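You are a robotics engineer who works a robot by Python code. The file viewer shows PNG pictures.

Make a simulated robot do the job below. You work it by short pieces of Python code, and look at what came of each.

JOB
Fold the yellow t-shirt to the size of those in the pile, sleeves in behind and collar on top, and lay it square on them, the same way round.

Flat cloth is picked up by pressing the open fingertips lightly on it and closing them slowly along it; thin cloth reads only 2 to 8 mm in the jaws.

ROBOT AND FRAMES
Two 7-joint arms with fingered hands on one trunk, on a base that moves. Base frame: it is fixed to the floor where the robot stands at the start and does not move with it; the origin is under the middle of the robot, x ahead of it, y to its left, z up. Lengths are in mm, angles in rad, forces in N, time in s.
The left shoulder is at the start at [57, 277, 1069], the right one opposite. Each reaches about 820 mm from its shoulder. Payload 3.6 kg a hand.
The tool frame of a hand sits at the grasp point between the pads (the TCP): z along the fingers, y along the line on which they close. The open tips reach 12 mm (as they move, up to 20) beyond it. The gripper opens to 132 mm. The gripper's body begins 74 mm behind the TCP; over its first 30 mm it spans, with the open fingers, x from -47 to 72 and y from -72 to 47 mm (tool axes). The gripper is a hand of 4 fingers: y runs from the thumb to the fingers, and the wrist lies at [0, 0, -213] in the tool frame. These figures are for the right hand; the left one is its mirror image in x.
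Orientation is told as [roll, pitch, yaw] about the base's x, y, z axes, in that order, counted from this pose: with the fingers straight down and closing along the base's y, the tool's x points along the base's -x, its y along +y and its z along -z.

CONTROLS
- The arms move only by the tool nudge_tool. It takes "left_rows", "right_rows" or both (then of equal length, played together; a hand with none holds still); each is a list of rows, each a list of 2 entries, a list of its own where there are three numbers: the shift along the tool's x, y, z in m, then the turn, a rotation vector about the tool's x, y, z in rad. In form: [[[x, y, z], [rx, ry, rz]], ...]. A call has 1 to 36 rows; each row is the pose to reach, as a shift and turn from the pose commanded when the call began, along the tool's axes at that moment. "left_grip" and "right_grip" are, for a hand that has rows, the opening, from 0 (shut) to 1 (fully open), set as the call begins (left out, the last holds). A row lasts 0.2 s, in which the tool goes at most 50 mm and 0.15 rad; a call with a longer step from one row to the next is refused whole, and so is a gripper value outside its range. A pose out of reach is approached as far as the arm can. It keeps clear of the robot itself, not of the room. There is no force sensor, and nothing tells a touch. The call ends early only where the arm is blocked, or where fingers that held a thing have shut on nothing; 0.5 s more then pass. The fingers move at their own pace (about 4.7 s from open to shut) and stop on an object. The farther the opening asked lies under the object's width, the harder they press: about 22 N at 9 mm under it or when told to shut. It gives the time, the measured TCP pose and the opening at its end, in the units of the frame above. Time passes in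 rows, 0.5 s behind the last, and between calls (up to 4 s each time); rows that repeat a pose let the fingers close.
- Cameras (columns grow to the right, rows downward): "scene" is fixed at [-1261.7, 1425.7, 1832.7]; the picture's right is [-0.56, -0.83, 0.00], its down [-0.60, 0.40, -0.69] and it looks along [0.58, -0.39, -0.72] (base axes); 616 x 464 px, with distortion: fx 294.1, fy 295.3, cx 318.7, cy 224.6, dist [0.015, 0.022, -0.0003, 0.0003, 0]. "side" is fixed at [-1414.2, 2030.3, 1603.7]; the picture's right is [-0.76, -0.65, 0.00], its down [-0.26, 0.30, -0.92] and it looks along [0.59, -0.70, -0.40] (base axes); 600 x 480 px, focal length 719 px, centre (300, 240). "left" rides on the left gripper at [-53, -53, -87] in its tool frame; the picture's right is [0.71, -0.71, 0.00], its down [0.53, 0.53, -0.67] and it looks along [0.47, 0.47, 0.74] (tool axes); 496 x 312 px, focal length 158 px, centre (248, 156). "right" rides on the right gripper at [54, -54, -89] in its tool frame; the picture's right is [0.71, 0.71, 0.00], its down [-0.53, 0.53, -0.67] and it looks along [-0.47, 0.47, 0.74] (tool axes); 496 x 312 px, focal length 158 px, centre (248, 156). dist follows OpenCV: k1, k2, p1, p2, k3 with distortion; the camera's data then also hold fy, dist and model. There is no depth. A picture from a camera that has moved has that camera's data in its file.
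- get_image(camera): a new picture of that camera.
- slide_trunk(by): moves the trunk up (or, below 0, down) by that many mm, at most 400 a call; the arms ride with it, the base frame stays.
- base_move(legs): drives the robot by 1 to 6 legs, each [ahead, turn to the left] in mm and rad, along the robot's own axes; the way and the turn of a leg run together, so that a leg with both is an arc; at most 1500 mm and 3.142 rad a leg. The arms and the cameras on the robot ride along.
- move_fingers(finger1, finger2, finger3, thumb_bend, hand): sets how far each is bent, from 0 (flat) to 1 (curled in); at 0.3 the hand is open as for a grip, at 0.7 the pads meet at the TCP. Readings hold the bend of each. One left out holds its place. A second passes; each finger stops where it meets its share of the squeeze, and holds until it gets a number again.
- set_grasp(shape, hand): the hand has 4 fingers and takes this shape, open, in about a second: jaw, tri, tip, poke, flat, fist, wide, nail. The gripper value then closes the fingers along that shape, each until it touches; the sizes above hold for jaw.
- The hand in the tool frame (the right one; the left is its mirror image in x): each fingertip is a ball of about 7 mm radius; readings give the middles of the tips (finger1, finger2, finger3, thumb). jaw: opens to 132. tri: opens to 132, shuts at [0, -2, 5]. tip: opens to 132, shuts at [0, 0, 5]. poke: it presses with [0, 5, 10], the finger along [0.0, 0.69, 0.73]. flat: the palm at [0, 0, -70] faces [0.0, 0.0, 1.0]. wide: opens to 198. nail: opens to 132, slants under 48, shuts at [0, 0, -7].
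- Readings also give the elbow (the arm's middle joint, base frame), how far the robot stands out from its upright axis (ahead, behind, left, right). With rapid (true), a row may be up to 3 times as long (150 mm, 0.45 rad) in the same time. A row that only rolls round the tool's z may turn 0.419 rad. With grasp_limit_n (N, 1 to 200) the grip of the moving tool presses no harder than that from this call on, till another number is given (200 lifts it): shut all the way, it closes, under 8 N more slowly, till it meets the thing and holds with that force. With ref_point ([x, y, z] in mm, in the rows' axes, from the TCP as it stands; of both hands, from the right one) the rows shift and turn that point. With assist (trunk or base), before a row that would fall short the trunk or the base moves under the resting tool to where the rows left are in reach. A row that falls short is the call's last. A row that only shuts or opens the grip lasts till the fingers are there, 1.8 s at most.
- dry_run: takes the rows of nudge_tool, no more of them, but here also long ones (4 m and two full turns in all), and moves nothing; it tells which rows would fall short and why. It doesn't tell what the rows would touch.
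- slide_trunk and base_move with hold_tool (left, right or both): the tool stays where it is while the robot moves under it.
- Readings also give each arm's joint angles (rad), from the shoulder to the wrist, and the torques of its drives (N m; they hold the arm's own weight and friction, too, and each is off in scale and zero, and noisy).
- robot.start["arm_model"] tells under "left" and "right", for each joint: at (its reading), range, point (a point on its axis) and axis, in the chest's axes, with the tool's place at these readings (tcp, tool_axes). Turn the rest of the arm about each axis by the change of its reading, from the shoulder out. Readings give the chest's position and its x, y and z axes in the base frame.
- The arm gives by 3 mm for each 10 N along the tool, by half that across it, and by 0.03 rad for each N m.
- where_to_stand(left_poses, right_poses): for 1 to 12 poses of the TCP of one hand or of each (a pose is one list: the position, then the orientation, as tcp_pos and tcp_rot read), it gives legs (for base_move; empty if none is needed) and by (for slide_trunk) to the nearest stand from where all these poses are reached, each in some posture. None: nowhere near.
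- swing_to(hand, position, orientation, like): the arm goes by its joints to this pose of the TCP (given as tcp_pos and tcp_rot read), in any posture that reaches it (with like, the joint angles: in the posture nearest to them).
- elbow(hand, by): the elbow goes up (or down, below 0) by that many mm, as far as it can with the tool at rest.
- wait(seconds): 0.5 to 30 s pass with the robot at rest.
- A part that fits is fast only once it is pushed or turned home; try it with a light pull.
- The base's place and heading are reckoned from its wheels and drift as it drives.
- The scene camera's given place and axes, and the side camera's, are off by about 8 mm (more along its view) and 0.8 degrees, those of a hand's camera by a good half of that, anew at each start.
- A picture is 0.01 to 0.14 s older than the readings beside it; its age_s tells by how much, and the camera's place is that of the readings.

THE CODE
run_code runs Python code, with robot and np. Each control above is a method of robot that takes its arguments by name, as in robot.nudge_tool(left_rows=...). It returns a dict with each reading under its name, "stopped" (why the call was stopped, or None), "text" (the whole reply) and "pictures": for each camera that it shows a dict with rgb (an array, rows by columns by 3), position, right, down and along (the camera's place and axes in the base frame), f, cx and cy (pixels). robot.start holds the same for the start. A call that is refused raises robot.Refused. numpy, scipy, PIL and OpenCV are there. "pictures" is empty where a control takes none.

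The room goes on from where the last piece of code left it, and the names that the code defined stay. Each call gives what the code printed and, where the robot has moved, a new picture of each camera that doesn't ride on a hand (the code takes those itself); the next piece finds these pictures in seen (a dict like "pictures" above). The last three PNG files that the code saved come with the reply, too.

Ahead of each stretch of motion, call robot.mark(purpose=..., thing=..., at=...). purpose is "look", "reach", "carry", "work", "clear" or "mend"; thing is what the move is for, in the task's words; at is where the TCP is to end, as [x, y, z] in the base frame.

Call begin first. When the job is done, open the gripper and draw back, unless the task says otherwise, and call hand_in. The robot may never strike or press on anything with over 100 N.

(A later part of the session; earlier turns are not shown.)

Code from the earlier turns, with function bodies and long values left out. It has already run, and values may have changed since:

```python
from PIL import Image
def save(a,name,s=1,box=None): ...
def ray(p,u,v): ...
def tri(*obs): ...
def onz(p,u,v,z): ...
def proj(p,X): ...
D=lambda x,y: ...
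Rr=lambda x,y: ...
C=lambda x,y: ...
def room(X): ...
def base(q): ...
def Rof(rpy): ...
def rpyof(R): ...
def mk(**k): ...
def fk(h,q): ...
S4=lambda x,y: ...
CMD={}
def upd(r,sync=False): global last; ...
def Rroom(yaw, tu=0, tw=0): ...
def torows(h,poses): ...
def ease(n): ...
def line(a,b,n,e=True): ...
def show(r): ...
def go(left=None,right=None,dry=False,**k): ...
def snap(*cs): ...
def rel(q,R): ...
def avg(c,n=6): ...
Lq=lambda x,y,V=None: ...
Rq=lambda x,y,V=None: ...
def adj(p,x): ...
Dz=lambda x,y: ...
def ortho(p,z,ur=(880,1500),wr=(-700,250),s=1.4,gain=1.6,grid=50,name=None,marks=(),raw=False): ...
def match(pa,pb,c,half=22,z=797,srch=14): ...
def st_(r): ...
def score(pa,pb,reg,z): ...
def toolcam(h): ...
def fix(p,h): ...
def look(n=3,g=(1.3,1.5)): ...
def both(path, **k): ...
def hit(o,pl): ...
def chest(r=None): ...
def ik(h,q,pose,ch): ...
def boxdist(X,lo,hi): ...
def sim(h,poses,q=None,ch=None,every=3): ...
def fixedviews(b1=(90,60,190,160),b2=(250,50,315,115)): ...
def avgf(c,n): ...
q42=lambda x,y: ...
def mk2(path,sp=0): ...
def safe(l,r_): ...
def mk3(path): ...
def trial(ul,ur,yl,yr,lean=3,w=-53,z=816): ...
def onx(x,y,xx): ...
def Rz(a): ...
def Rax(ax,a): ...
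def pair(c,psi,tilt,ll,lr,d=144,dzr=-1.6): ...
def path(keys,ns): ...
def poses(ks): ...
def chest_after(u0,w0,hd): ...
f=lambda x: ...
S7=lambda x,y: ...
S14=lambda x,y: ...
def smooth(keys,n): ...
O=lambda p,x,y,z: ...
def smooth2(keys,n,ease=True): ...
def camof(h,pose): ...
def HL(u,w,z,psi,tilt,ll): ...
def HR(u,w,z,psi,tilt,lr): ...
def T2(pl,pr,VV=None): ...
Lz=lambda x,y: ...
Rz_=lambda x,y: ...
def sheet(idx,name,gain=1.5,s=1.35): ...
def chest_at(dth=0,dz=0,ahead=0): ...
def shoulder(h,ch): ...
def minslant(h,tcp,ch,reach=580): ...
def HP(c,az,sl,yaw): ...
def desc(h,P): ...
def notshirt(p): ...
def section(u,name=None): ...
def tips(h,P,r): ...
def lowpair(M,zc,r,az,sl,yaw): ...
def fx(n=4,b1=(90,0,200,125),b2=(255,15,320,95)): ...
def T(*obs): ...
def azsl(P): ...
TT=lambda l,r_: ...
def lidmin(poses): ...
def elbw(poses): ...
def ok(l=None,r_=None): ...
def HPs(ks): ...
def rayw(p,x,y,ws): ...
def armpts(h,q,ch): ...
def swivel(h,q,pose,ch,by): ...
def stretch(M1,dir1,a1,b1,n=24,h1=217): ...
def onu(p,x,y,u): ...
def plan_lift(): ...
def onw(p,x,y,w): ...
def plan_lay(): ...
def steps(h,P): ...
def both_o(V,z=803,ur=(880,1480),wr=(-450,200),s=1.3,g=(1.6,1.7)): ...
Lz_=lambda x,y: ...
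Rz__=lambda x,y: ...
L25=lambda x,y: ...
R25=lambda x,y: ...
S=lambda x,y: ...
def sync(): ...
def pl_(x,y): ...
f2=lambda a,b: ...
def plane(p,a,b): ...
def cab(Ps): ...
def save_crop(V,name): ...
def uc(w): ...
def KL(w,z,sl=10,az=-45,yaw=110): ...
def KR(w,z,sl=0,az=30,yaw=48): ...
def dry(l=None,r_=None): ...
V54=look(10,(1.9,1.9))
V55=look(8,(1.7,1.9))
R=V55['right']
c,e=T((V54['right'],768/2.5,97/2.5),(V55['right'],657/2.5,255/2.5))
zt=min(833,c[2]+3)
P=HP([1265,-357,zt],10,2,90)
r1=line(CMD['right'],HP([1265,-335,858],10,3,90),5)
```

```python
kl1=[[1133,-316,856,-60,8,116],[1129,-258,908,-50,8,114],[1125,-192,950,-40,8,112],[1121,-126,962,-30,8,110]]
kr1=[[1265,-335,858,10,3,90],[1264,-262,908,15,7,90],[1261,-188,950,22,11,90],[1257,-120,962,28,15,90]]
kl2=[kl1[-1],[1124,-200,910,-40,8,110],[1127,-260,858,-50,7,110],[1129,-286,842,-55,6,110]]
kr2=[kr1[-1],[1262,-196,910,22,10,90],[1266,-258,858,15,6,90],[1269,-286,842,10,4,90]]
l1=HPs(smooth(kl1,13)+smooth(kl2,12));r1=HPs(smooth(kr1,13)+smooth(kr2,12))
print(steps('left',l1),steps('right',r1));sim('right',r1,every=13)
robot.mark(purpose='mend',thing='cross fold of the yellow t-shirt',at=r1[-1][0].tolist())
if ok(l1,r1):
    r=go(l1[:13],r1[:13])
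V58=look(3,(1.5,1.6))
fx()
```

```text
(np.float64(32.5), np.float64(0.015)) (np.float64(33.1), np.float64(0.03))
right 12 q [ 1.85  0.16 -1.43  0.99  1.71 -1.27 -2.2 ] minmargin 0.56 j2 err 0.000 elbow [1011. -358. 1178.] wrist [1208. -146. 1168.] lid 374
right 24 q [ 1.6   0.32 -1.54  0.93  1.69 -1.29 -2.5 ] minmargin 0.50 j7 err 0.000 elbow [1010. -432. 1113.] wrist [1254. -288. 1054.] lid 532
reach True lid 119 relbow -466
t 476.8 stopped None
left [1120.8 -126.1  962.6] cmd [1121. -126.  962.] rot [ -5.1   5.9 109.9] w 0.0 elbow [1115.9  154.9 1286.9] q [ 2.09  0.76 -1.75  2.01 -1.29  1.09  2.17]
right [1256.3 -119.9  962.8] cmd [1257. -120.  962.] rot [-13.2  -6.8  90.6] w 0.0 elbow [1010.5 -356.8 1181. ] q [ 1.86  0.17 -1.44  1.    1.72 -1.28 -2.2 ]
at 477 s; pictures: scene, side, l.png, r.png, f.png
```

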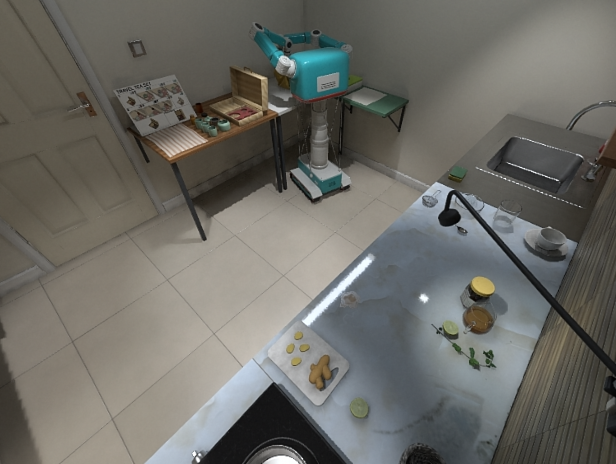

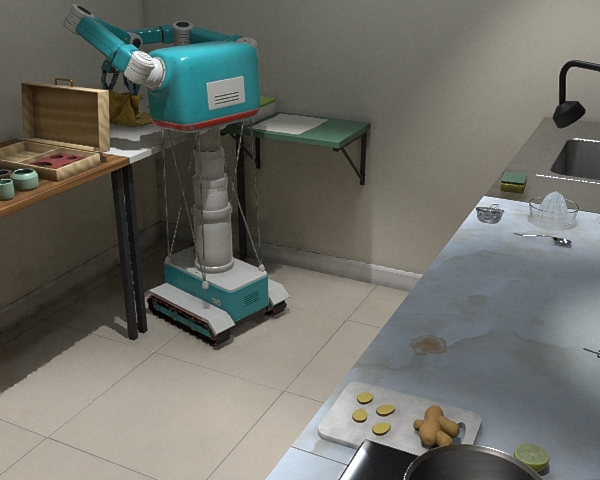

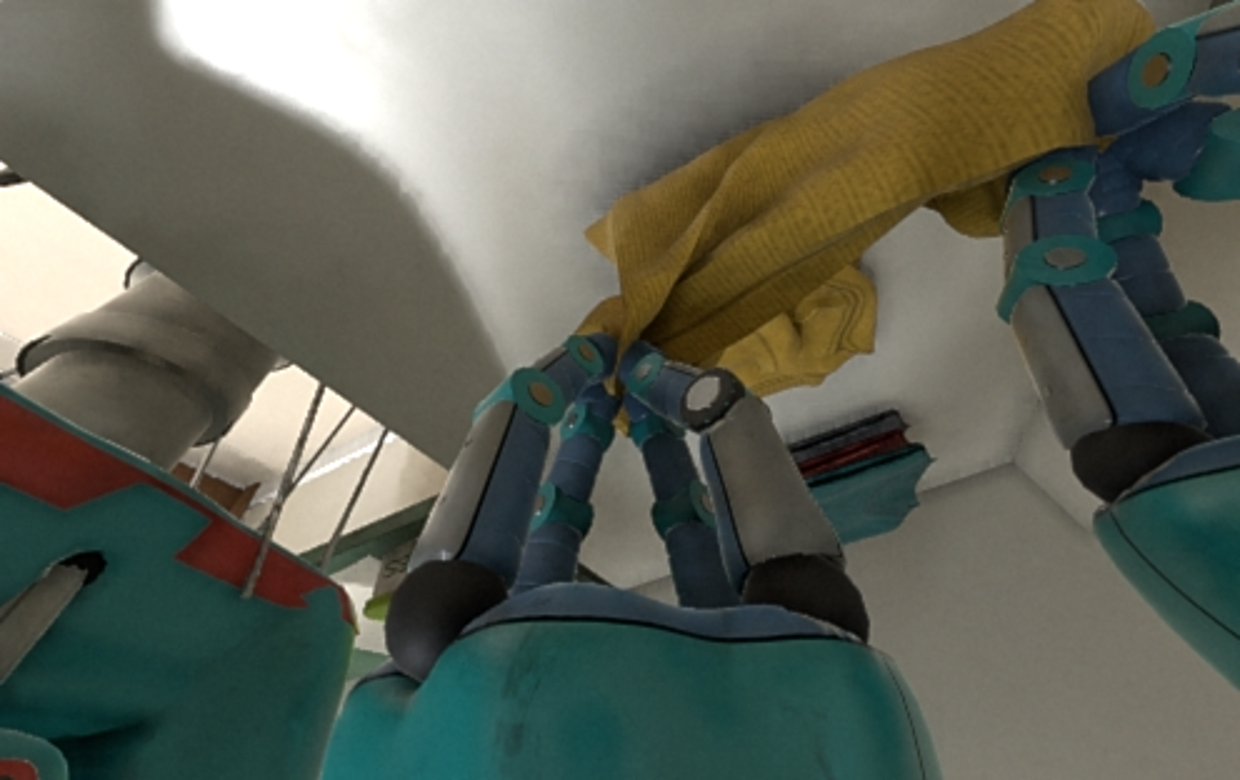

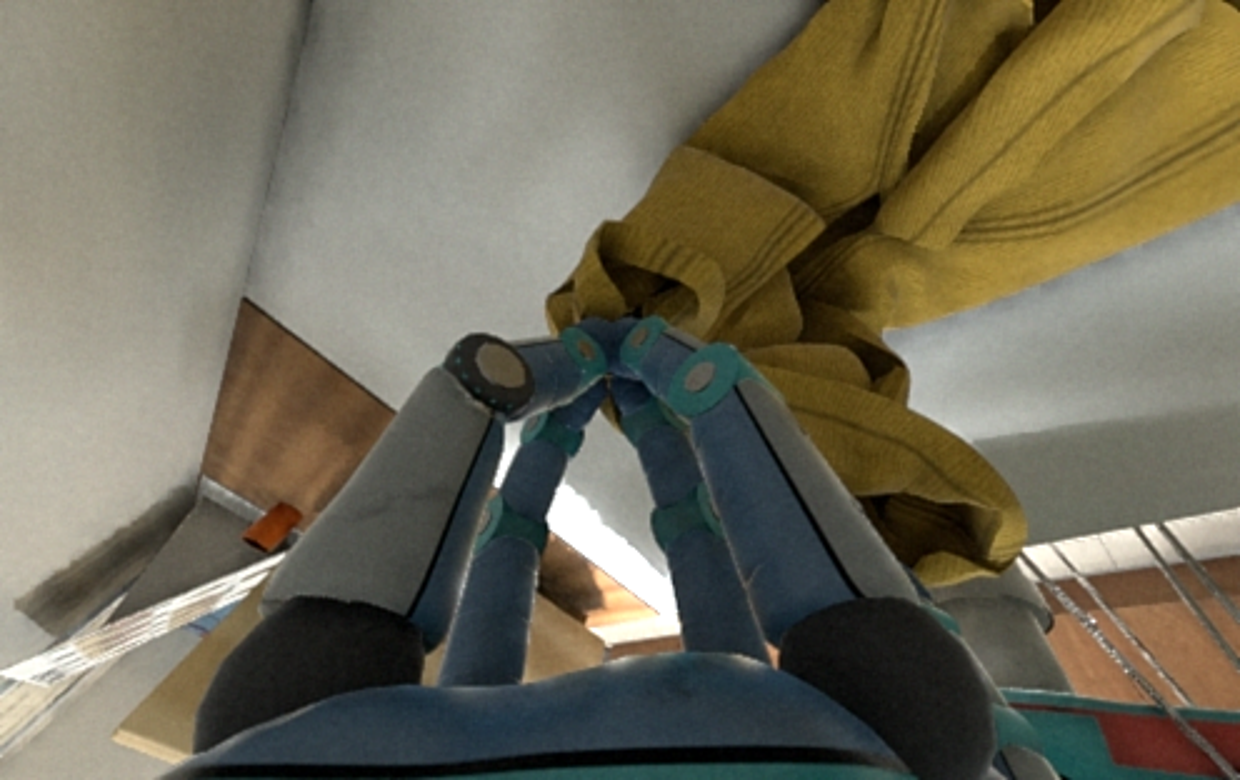

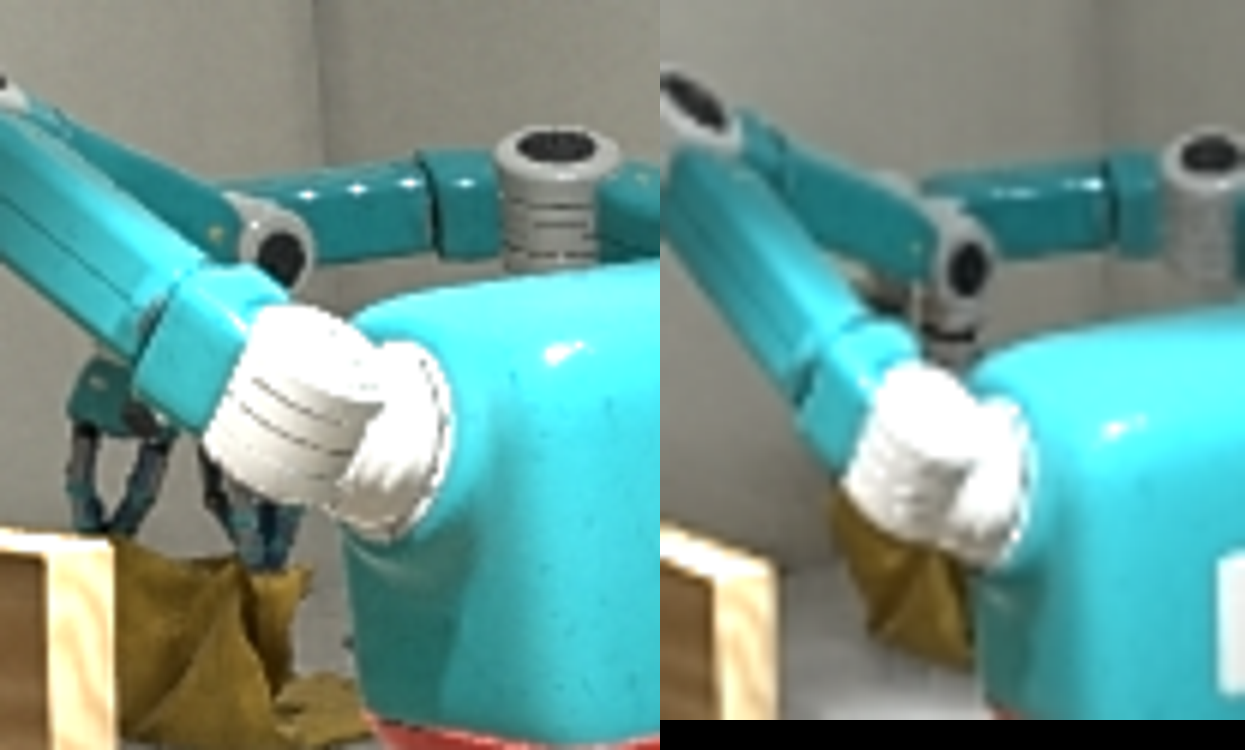

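```python
L,R=V58['left'],V58['right']
for z in (805,820,840):print(z,'corner',room(onz(L,588/2.5,235/2.5,z)),'far shoulder',room(onz(L,872/2.5,350/2.5,z)),'neck tip',room(onz(L,823/2.5,383/2.5,z)))
both_o(V58,808,(1050,1350),(-420,-70),2.3,(1.7,2.0))
a=np.mean([robot.get_image(camera='side')['pictures']['side']['rgb'] for _ in range(8)],0)
Image.fromarray(np.clip((a/255)**.8*255*1.9,0,255).astype(np.uint8)).crop((100,80,160,140)).resize((900,900),Image.BICUBIC).save('f.png')
```

```text
805 corner [1115.3 -137.6  805. ] far shoulder [1287.7 -343.7  805. ] neck tip [1243.  -361.1  805. ]
820 corner [1117.  -132.1  820. ] far shoulder [1278.9 -325.5  820. ] neck tip [1237. -342.  820.]
840 corner [1119.2 -124.6  840. ] far shoulder [1267.2 -301.5  840. ] neck tip [1228.9 -316.4  840. ]
at 477 s; pictures: o.png, f.png
```

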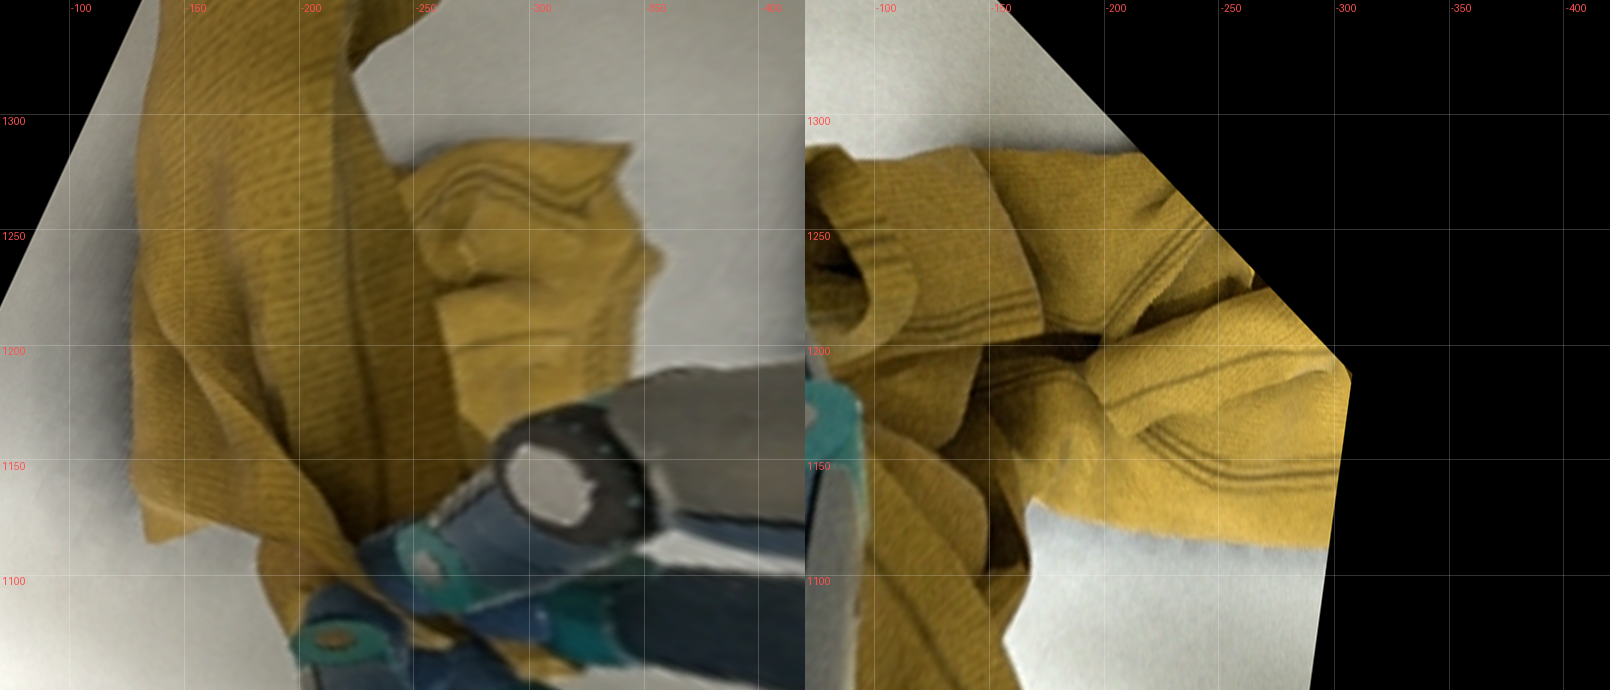

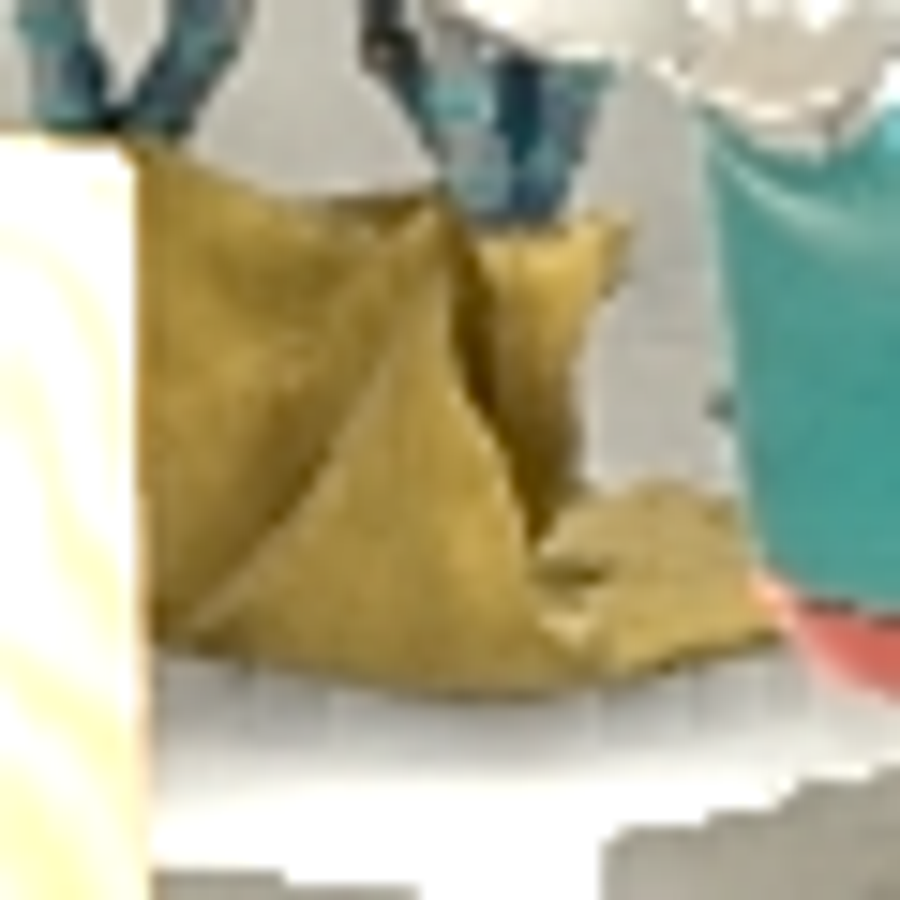

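```python
if ok(l1[13:],r1[13:]):
    r=go(l1[13:],r1[13:])
V59=look(5,(1.7,1.8))
a=np.mean([robot.get_image(camera='side')['pictures']['side']['rgb'] for _ in range(8)],0)
Image.fromarray(np.clip((a/255)**.8*255*1.9,0,255).astype(np.uint8)).crop((100,80,160,140)).resize((900,900),Image.BICUBIC).save('f.png')
```

```text
reach True lid 118 relbow -432
t 479.6 stopped None
left [1128.4 -285.7  842.4] cmd [1129. -286.  842.] rot [ -1.8   5.9 110. ] w 0.0 elbow [1110.8   -1.5 1170.9] q [ 1.85  0.18 -1.76  1.32 -1.32  1.05  2.05]
right [1269.  -286.   842.6] cmd [1269. -286.  842.] rot [-4.  -0.6 90.1] w 0.0 elbow [1009.3 -432.7 1114.9] q [ 1.61  0.33 -1.54  0.94  1.7  -1.29 -2.49]
at 480 s; pictures: scene, side, l.png, r.png, f.png
```

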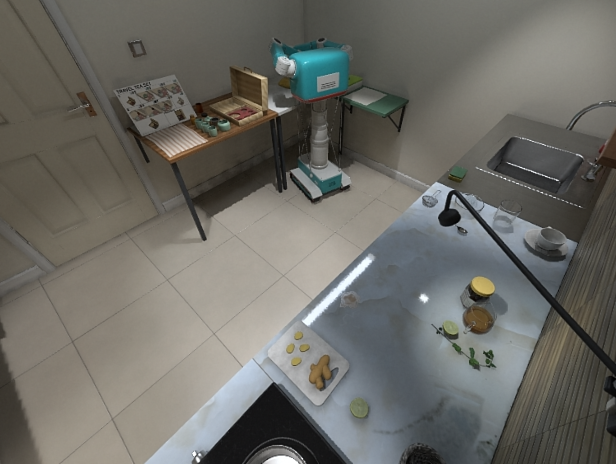

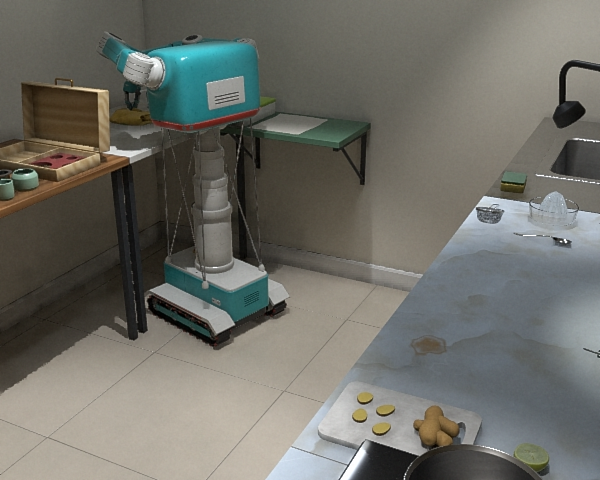

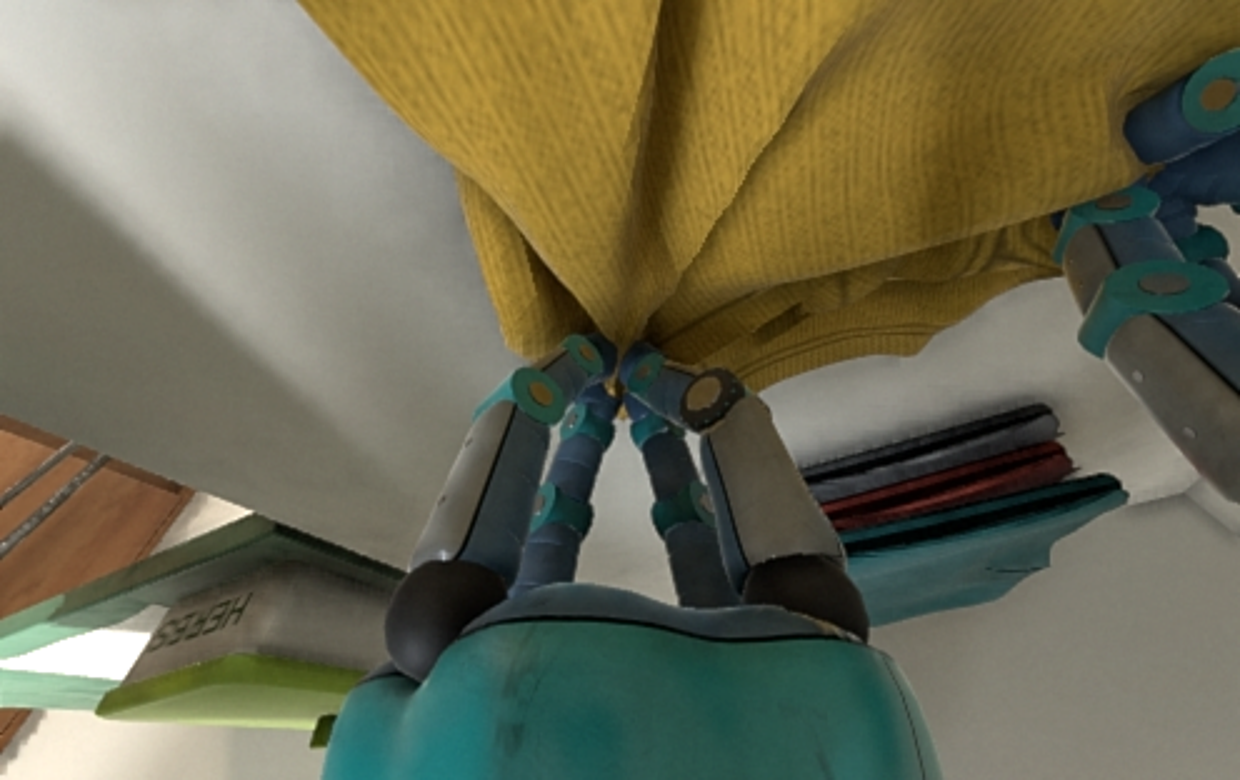

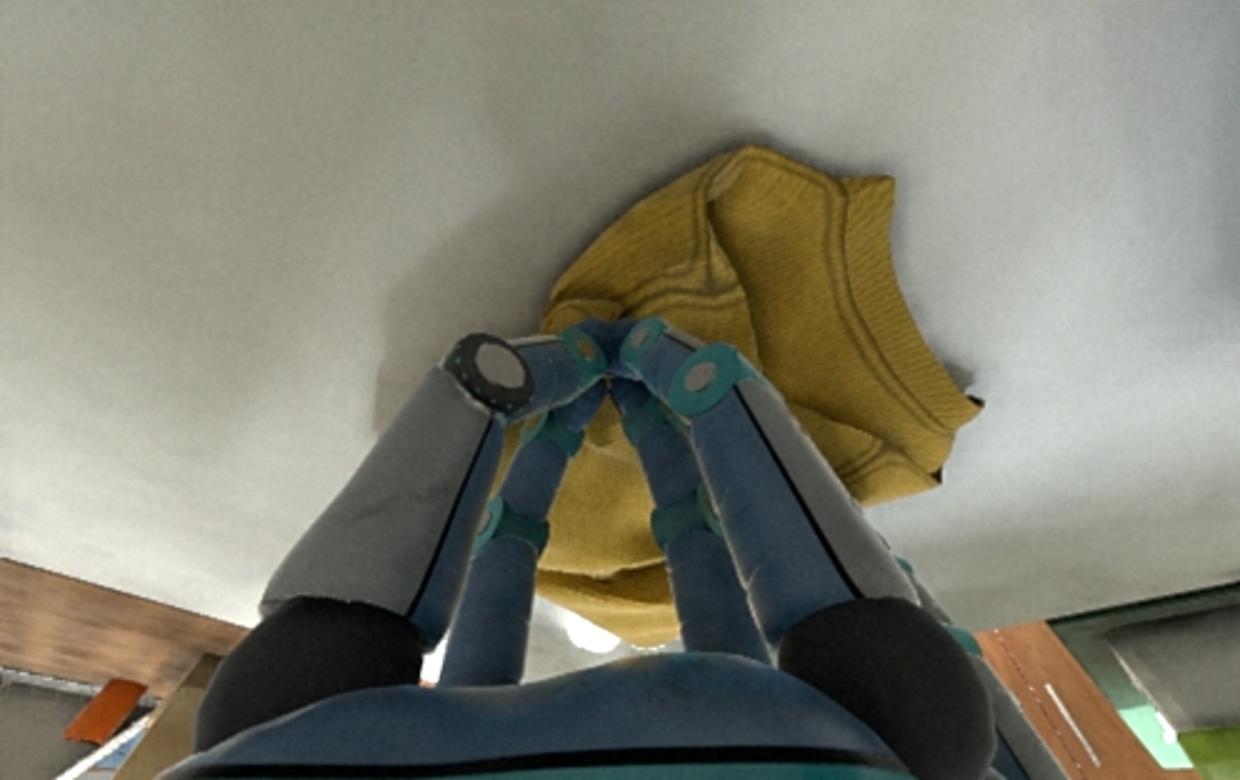

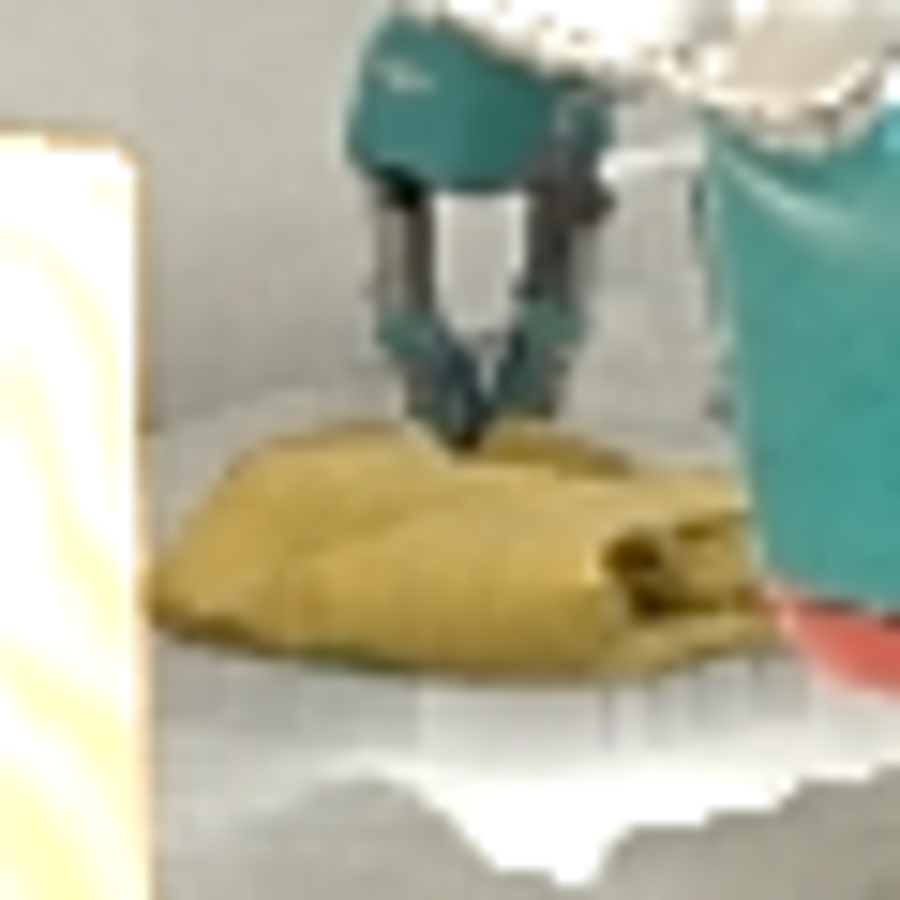

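```python
l1=line(CMD['left'],HP([1130,-308,835],-55,5,110),5);r1=line(CMD['right'],HP([1272,-313,833],10,3,90),5)
if ok(l1,r1):
    r=go(l1,r1)
V60=look(6,(1.7,1.8))
both_o(V60,820,(1050,1350),(-420,-70),2.3,(1.7,2.0))
```

```text
reach True lid 119 relbow -441
t 481.2 stopped None
left [1129.6 -308.1  835.9] cmd [1130. -308.  835.] rot [ -1.4   4.9 109.7] w 0.0 elbow [1098.1  -22.8 1154. ] q [ 1.83  0.09 -1.74  1.16 -1.29  1.1   1.97]
right [1272.3 -313.   833.6] cmd [1272. -313.  833.] rot [-2.9 -0.4 90.1] w 0.0 elbow [1007.8 -441.6 1107.8] q [ 1.58  0.35 -1.53  0.9   1.7  -1.3  -2.57]
at 481 s; pictures: scene, side, l.png, r.png, o.png
```

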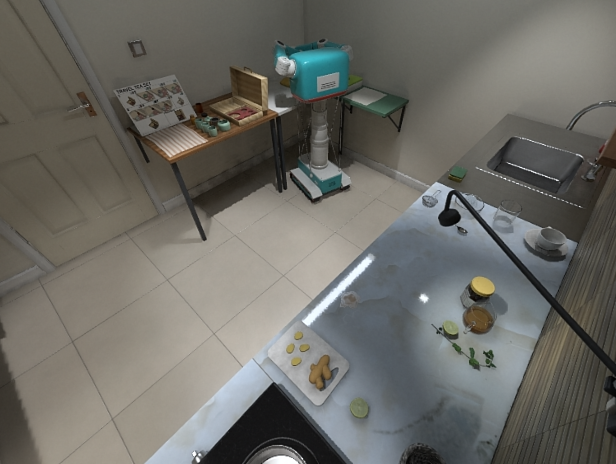

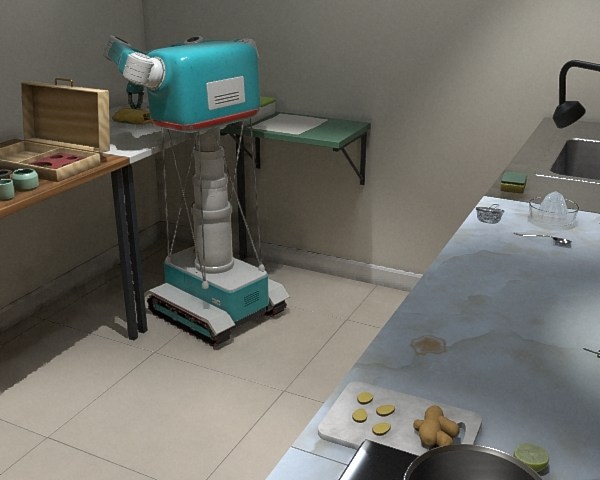

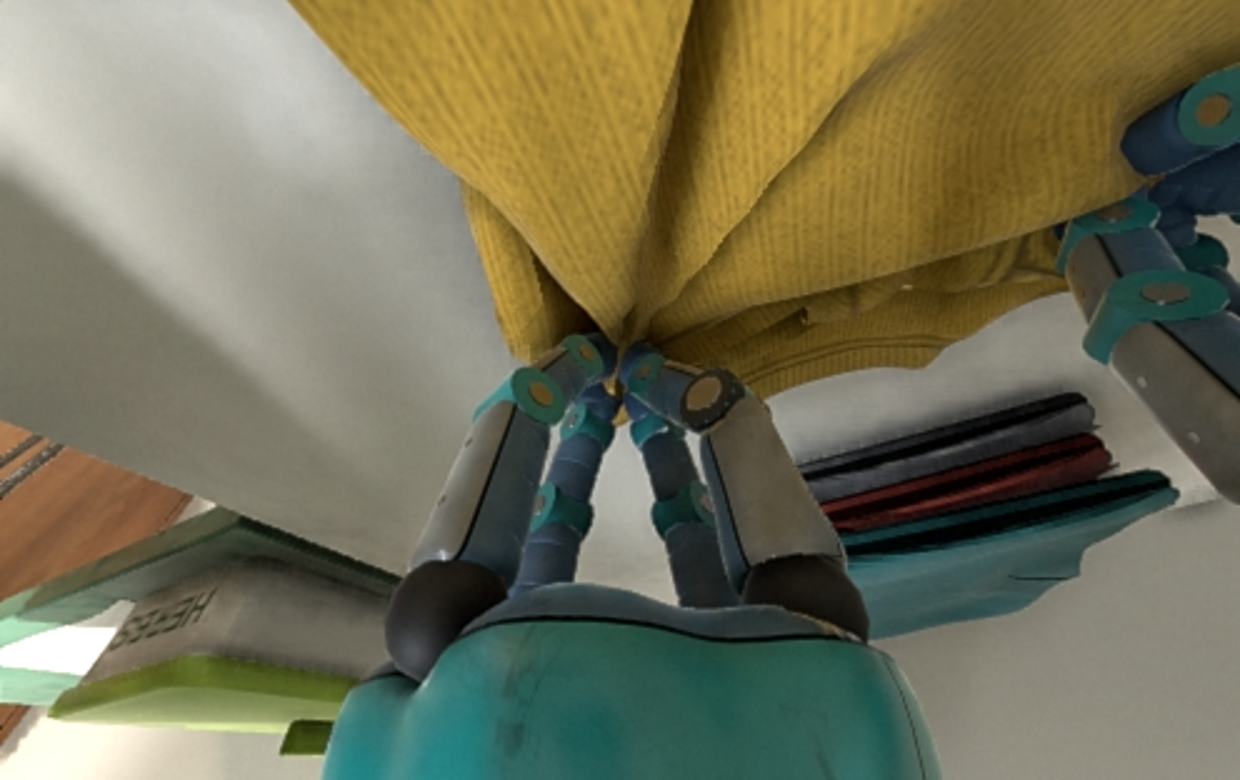

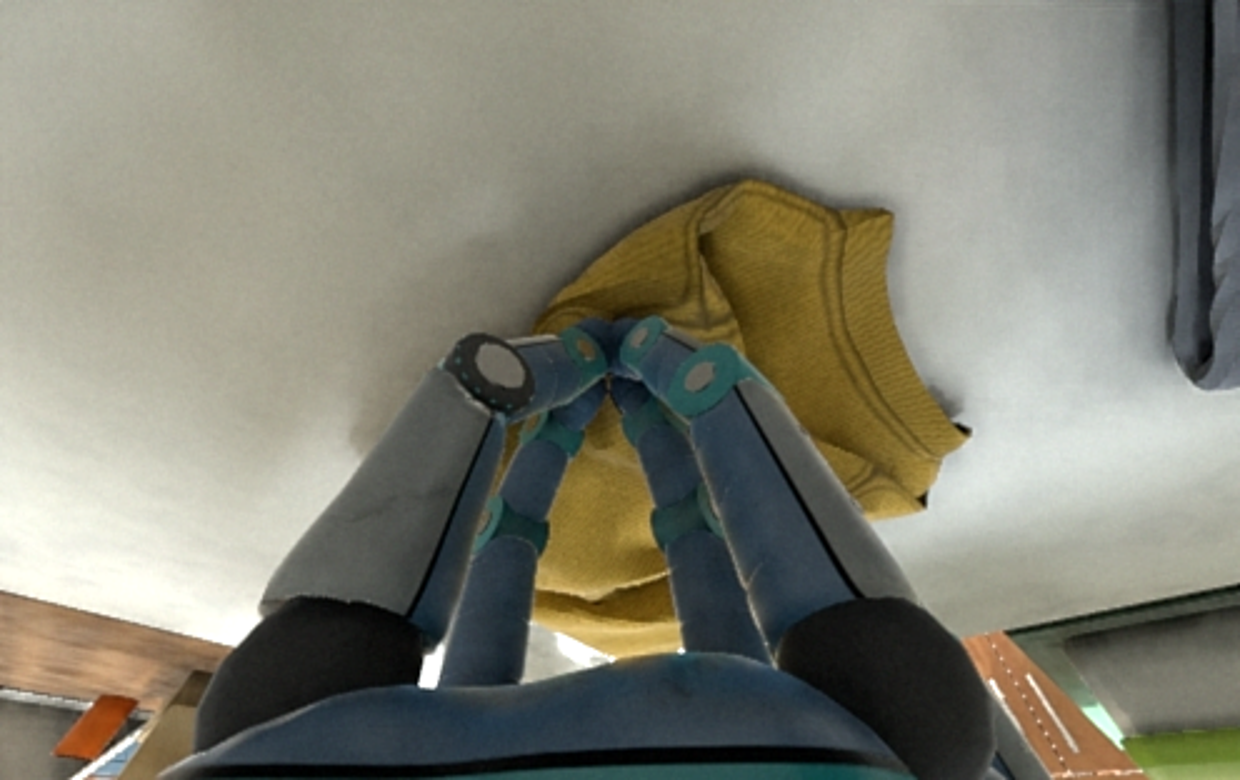

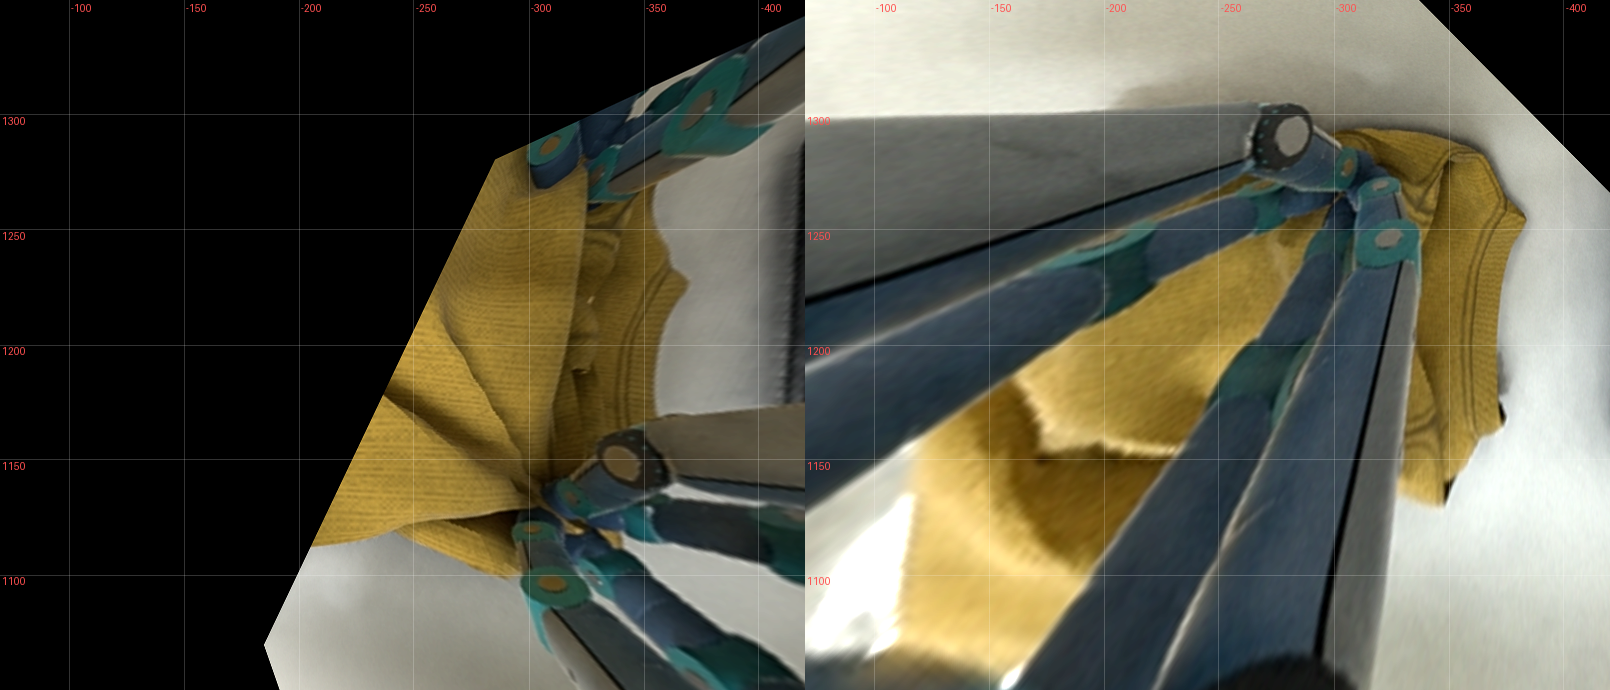

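```python
kl=[[1130,-308,835,-55,5,110],[1129,-275,888,-50,6,110],[1131,-300,868,-55,6,110],[1133,-328,838,-55,7,110]]
kr=[[1272,-313,833,10,3,90],[1270,-280,888,12,6,90],[1272,-305,868,10,5,90],[1274,-333,836,10,3,90]]
l1=HPs(smooth(kl,12));r1=HPs(smooth(kr,12))
if ok(l1,r1):
    r=go(l1,r1)
V61=look(6,(1.7,1.8))
both_o(V61,815,(1050,1350),(-420,-70),2.3,(1.7,2.0))
```

```text
reach True lid 119 relbow -453
t 484.0 stopped None
left [1132.5 -327.9  838.3] cmd [1133. -328.  838.] rot [ -2.    6.5 109.8] w 0.0 elbow [1088.9  -36.2 1150.1] q [ 1.82  0.03 -1.74  1.07 -1.29  1.09  1.95]
right [1273.5 -333.1  836.4] cmd [1274. -333.  836.] rot [-2.8 -0.7 90.1] w 0.0 elbow [1004.1 -453.  1110. ] q [ 1.56  0.39 -1.53  0.89  1.7  -1.3  -2.61]
at 484 s; pictures: scene, side, l.png, r.png, o.png
```

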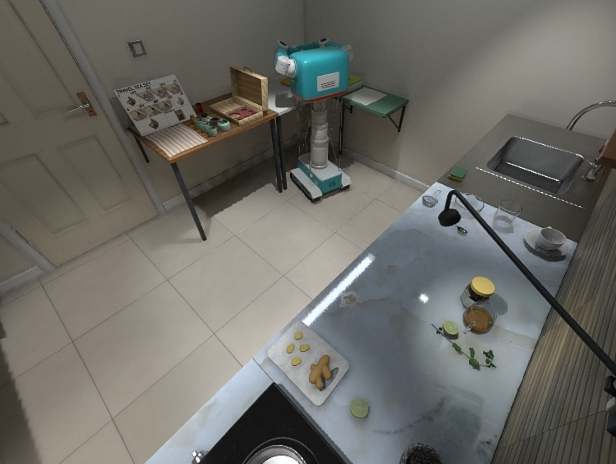

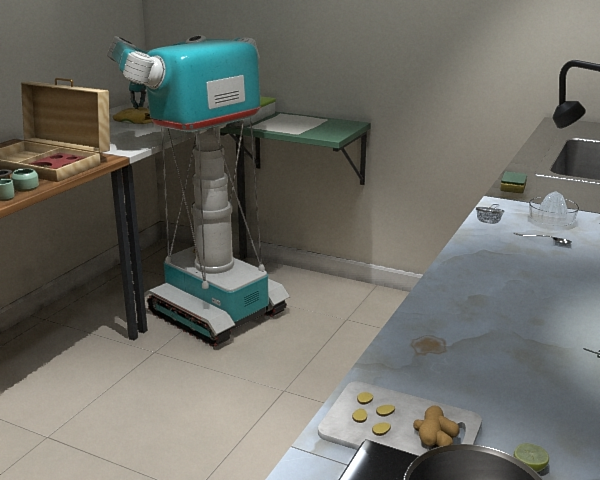

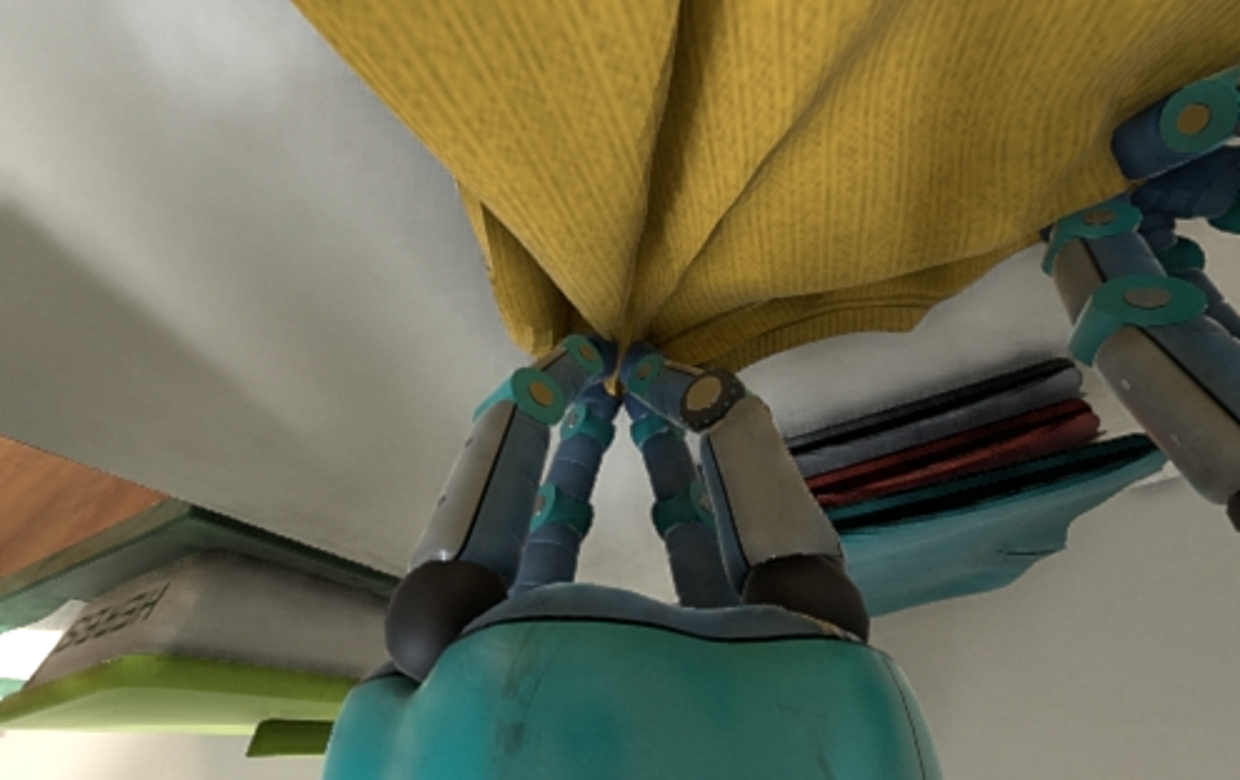

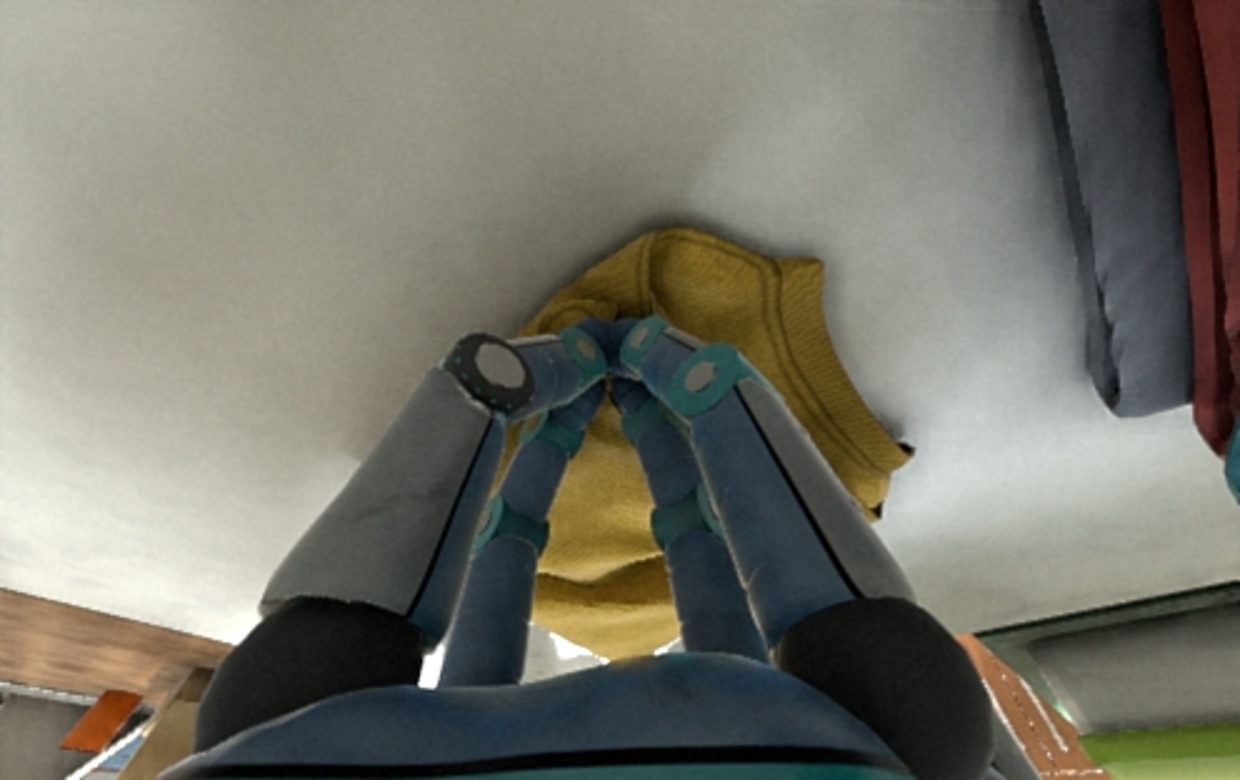

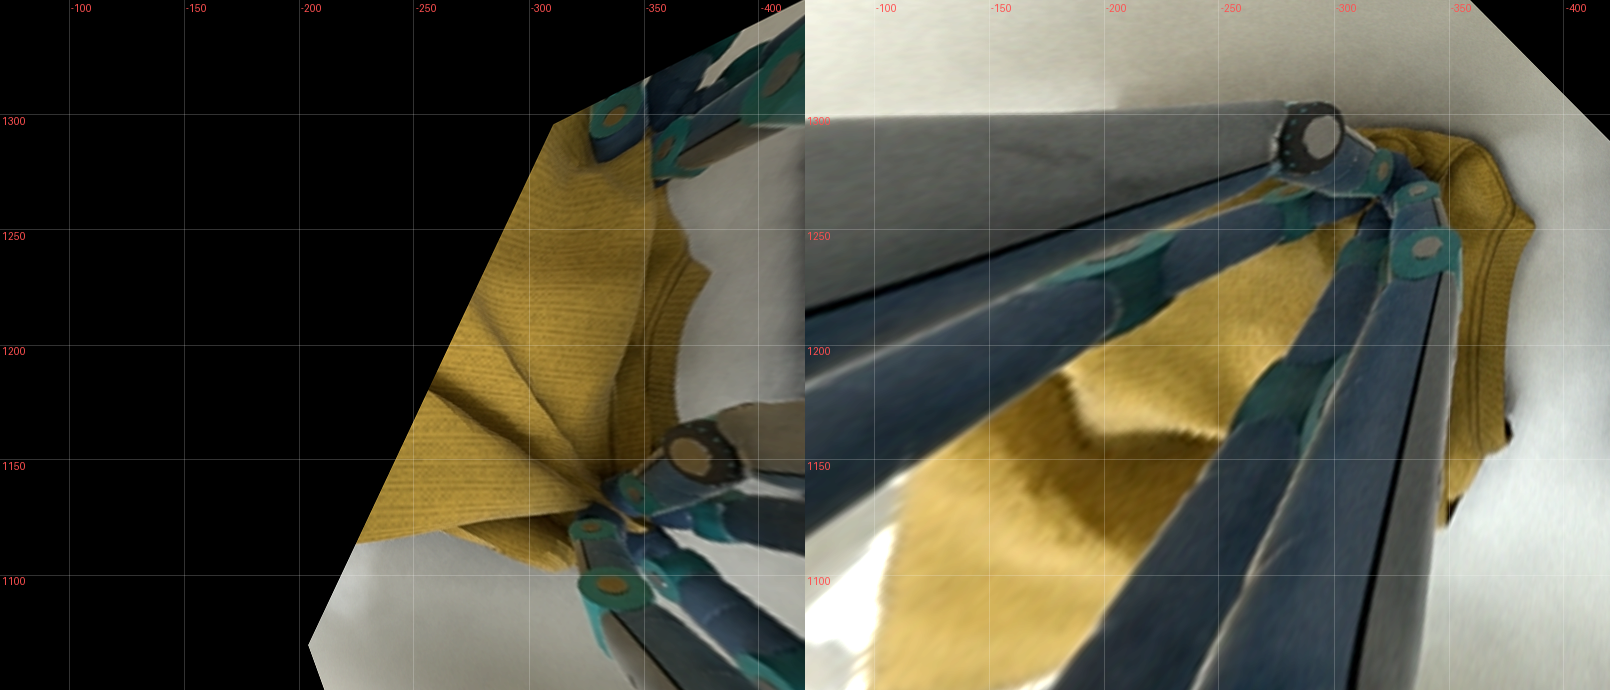

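```python
kl=[[1133,-328,z,-55,7,110] for z in (838,839,841,844)]+smooth([[1133,-328,844,-55,7,110],[1131,-326,870,-55,7,110],[1128,-318,895,-55,8,110]],6)
kr=[[1274,-333,z,10,3,90] for z in (836,837,839,842)]+smooth([[1274,-333,842,10,3,90],[1276,-333,870,10,4,90],[1278,-330,895,10,6,90]],6)
l1=HPs(kl);r1=HPs(kr)
robot.mark(purpose='reach',thing='shoulder corners of the folded yellow t-shirt',at=HP([1275,-335,815],0,0,90)[0].tolist())
if ok(l1,r1):
    r=go(l1,r1,left_grip=0.4,right_grip=0.4)
V62=look(8,(1.7,1.8))
both_o(V62,820,(1050,1350),(-420,-70),2.3,(1.7,2.0))
```

```text
reach True lid 121 relbow -465
t 487.2 stopped None
left [1127.5 -318.   895.3] cmd [1128. -318.  895.] rot [ -1.9   7.8 109.8] w 53.8 elbow [1096.9  -15.3 1193. ] q [ 1.92  0.14 -1.68  1.22 -1.27  1.12  2.01]
right [1277.9 -329.7  896. ] cmd [1278. -330.  895.] rot [-5.6 -1.2 90.2] w 54.2 elbow [1000.7 -466.6 1142. ] q [ 1.64  0.46 -1.48  0.99  1.7  -1.35 -2.56]
at 487 s; pictures: scene, side, l.png, r.png, o.png
```

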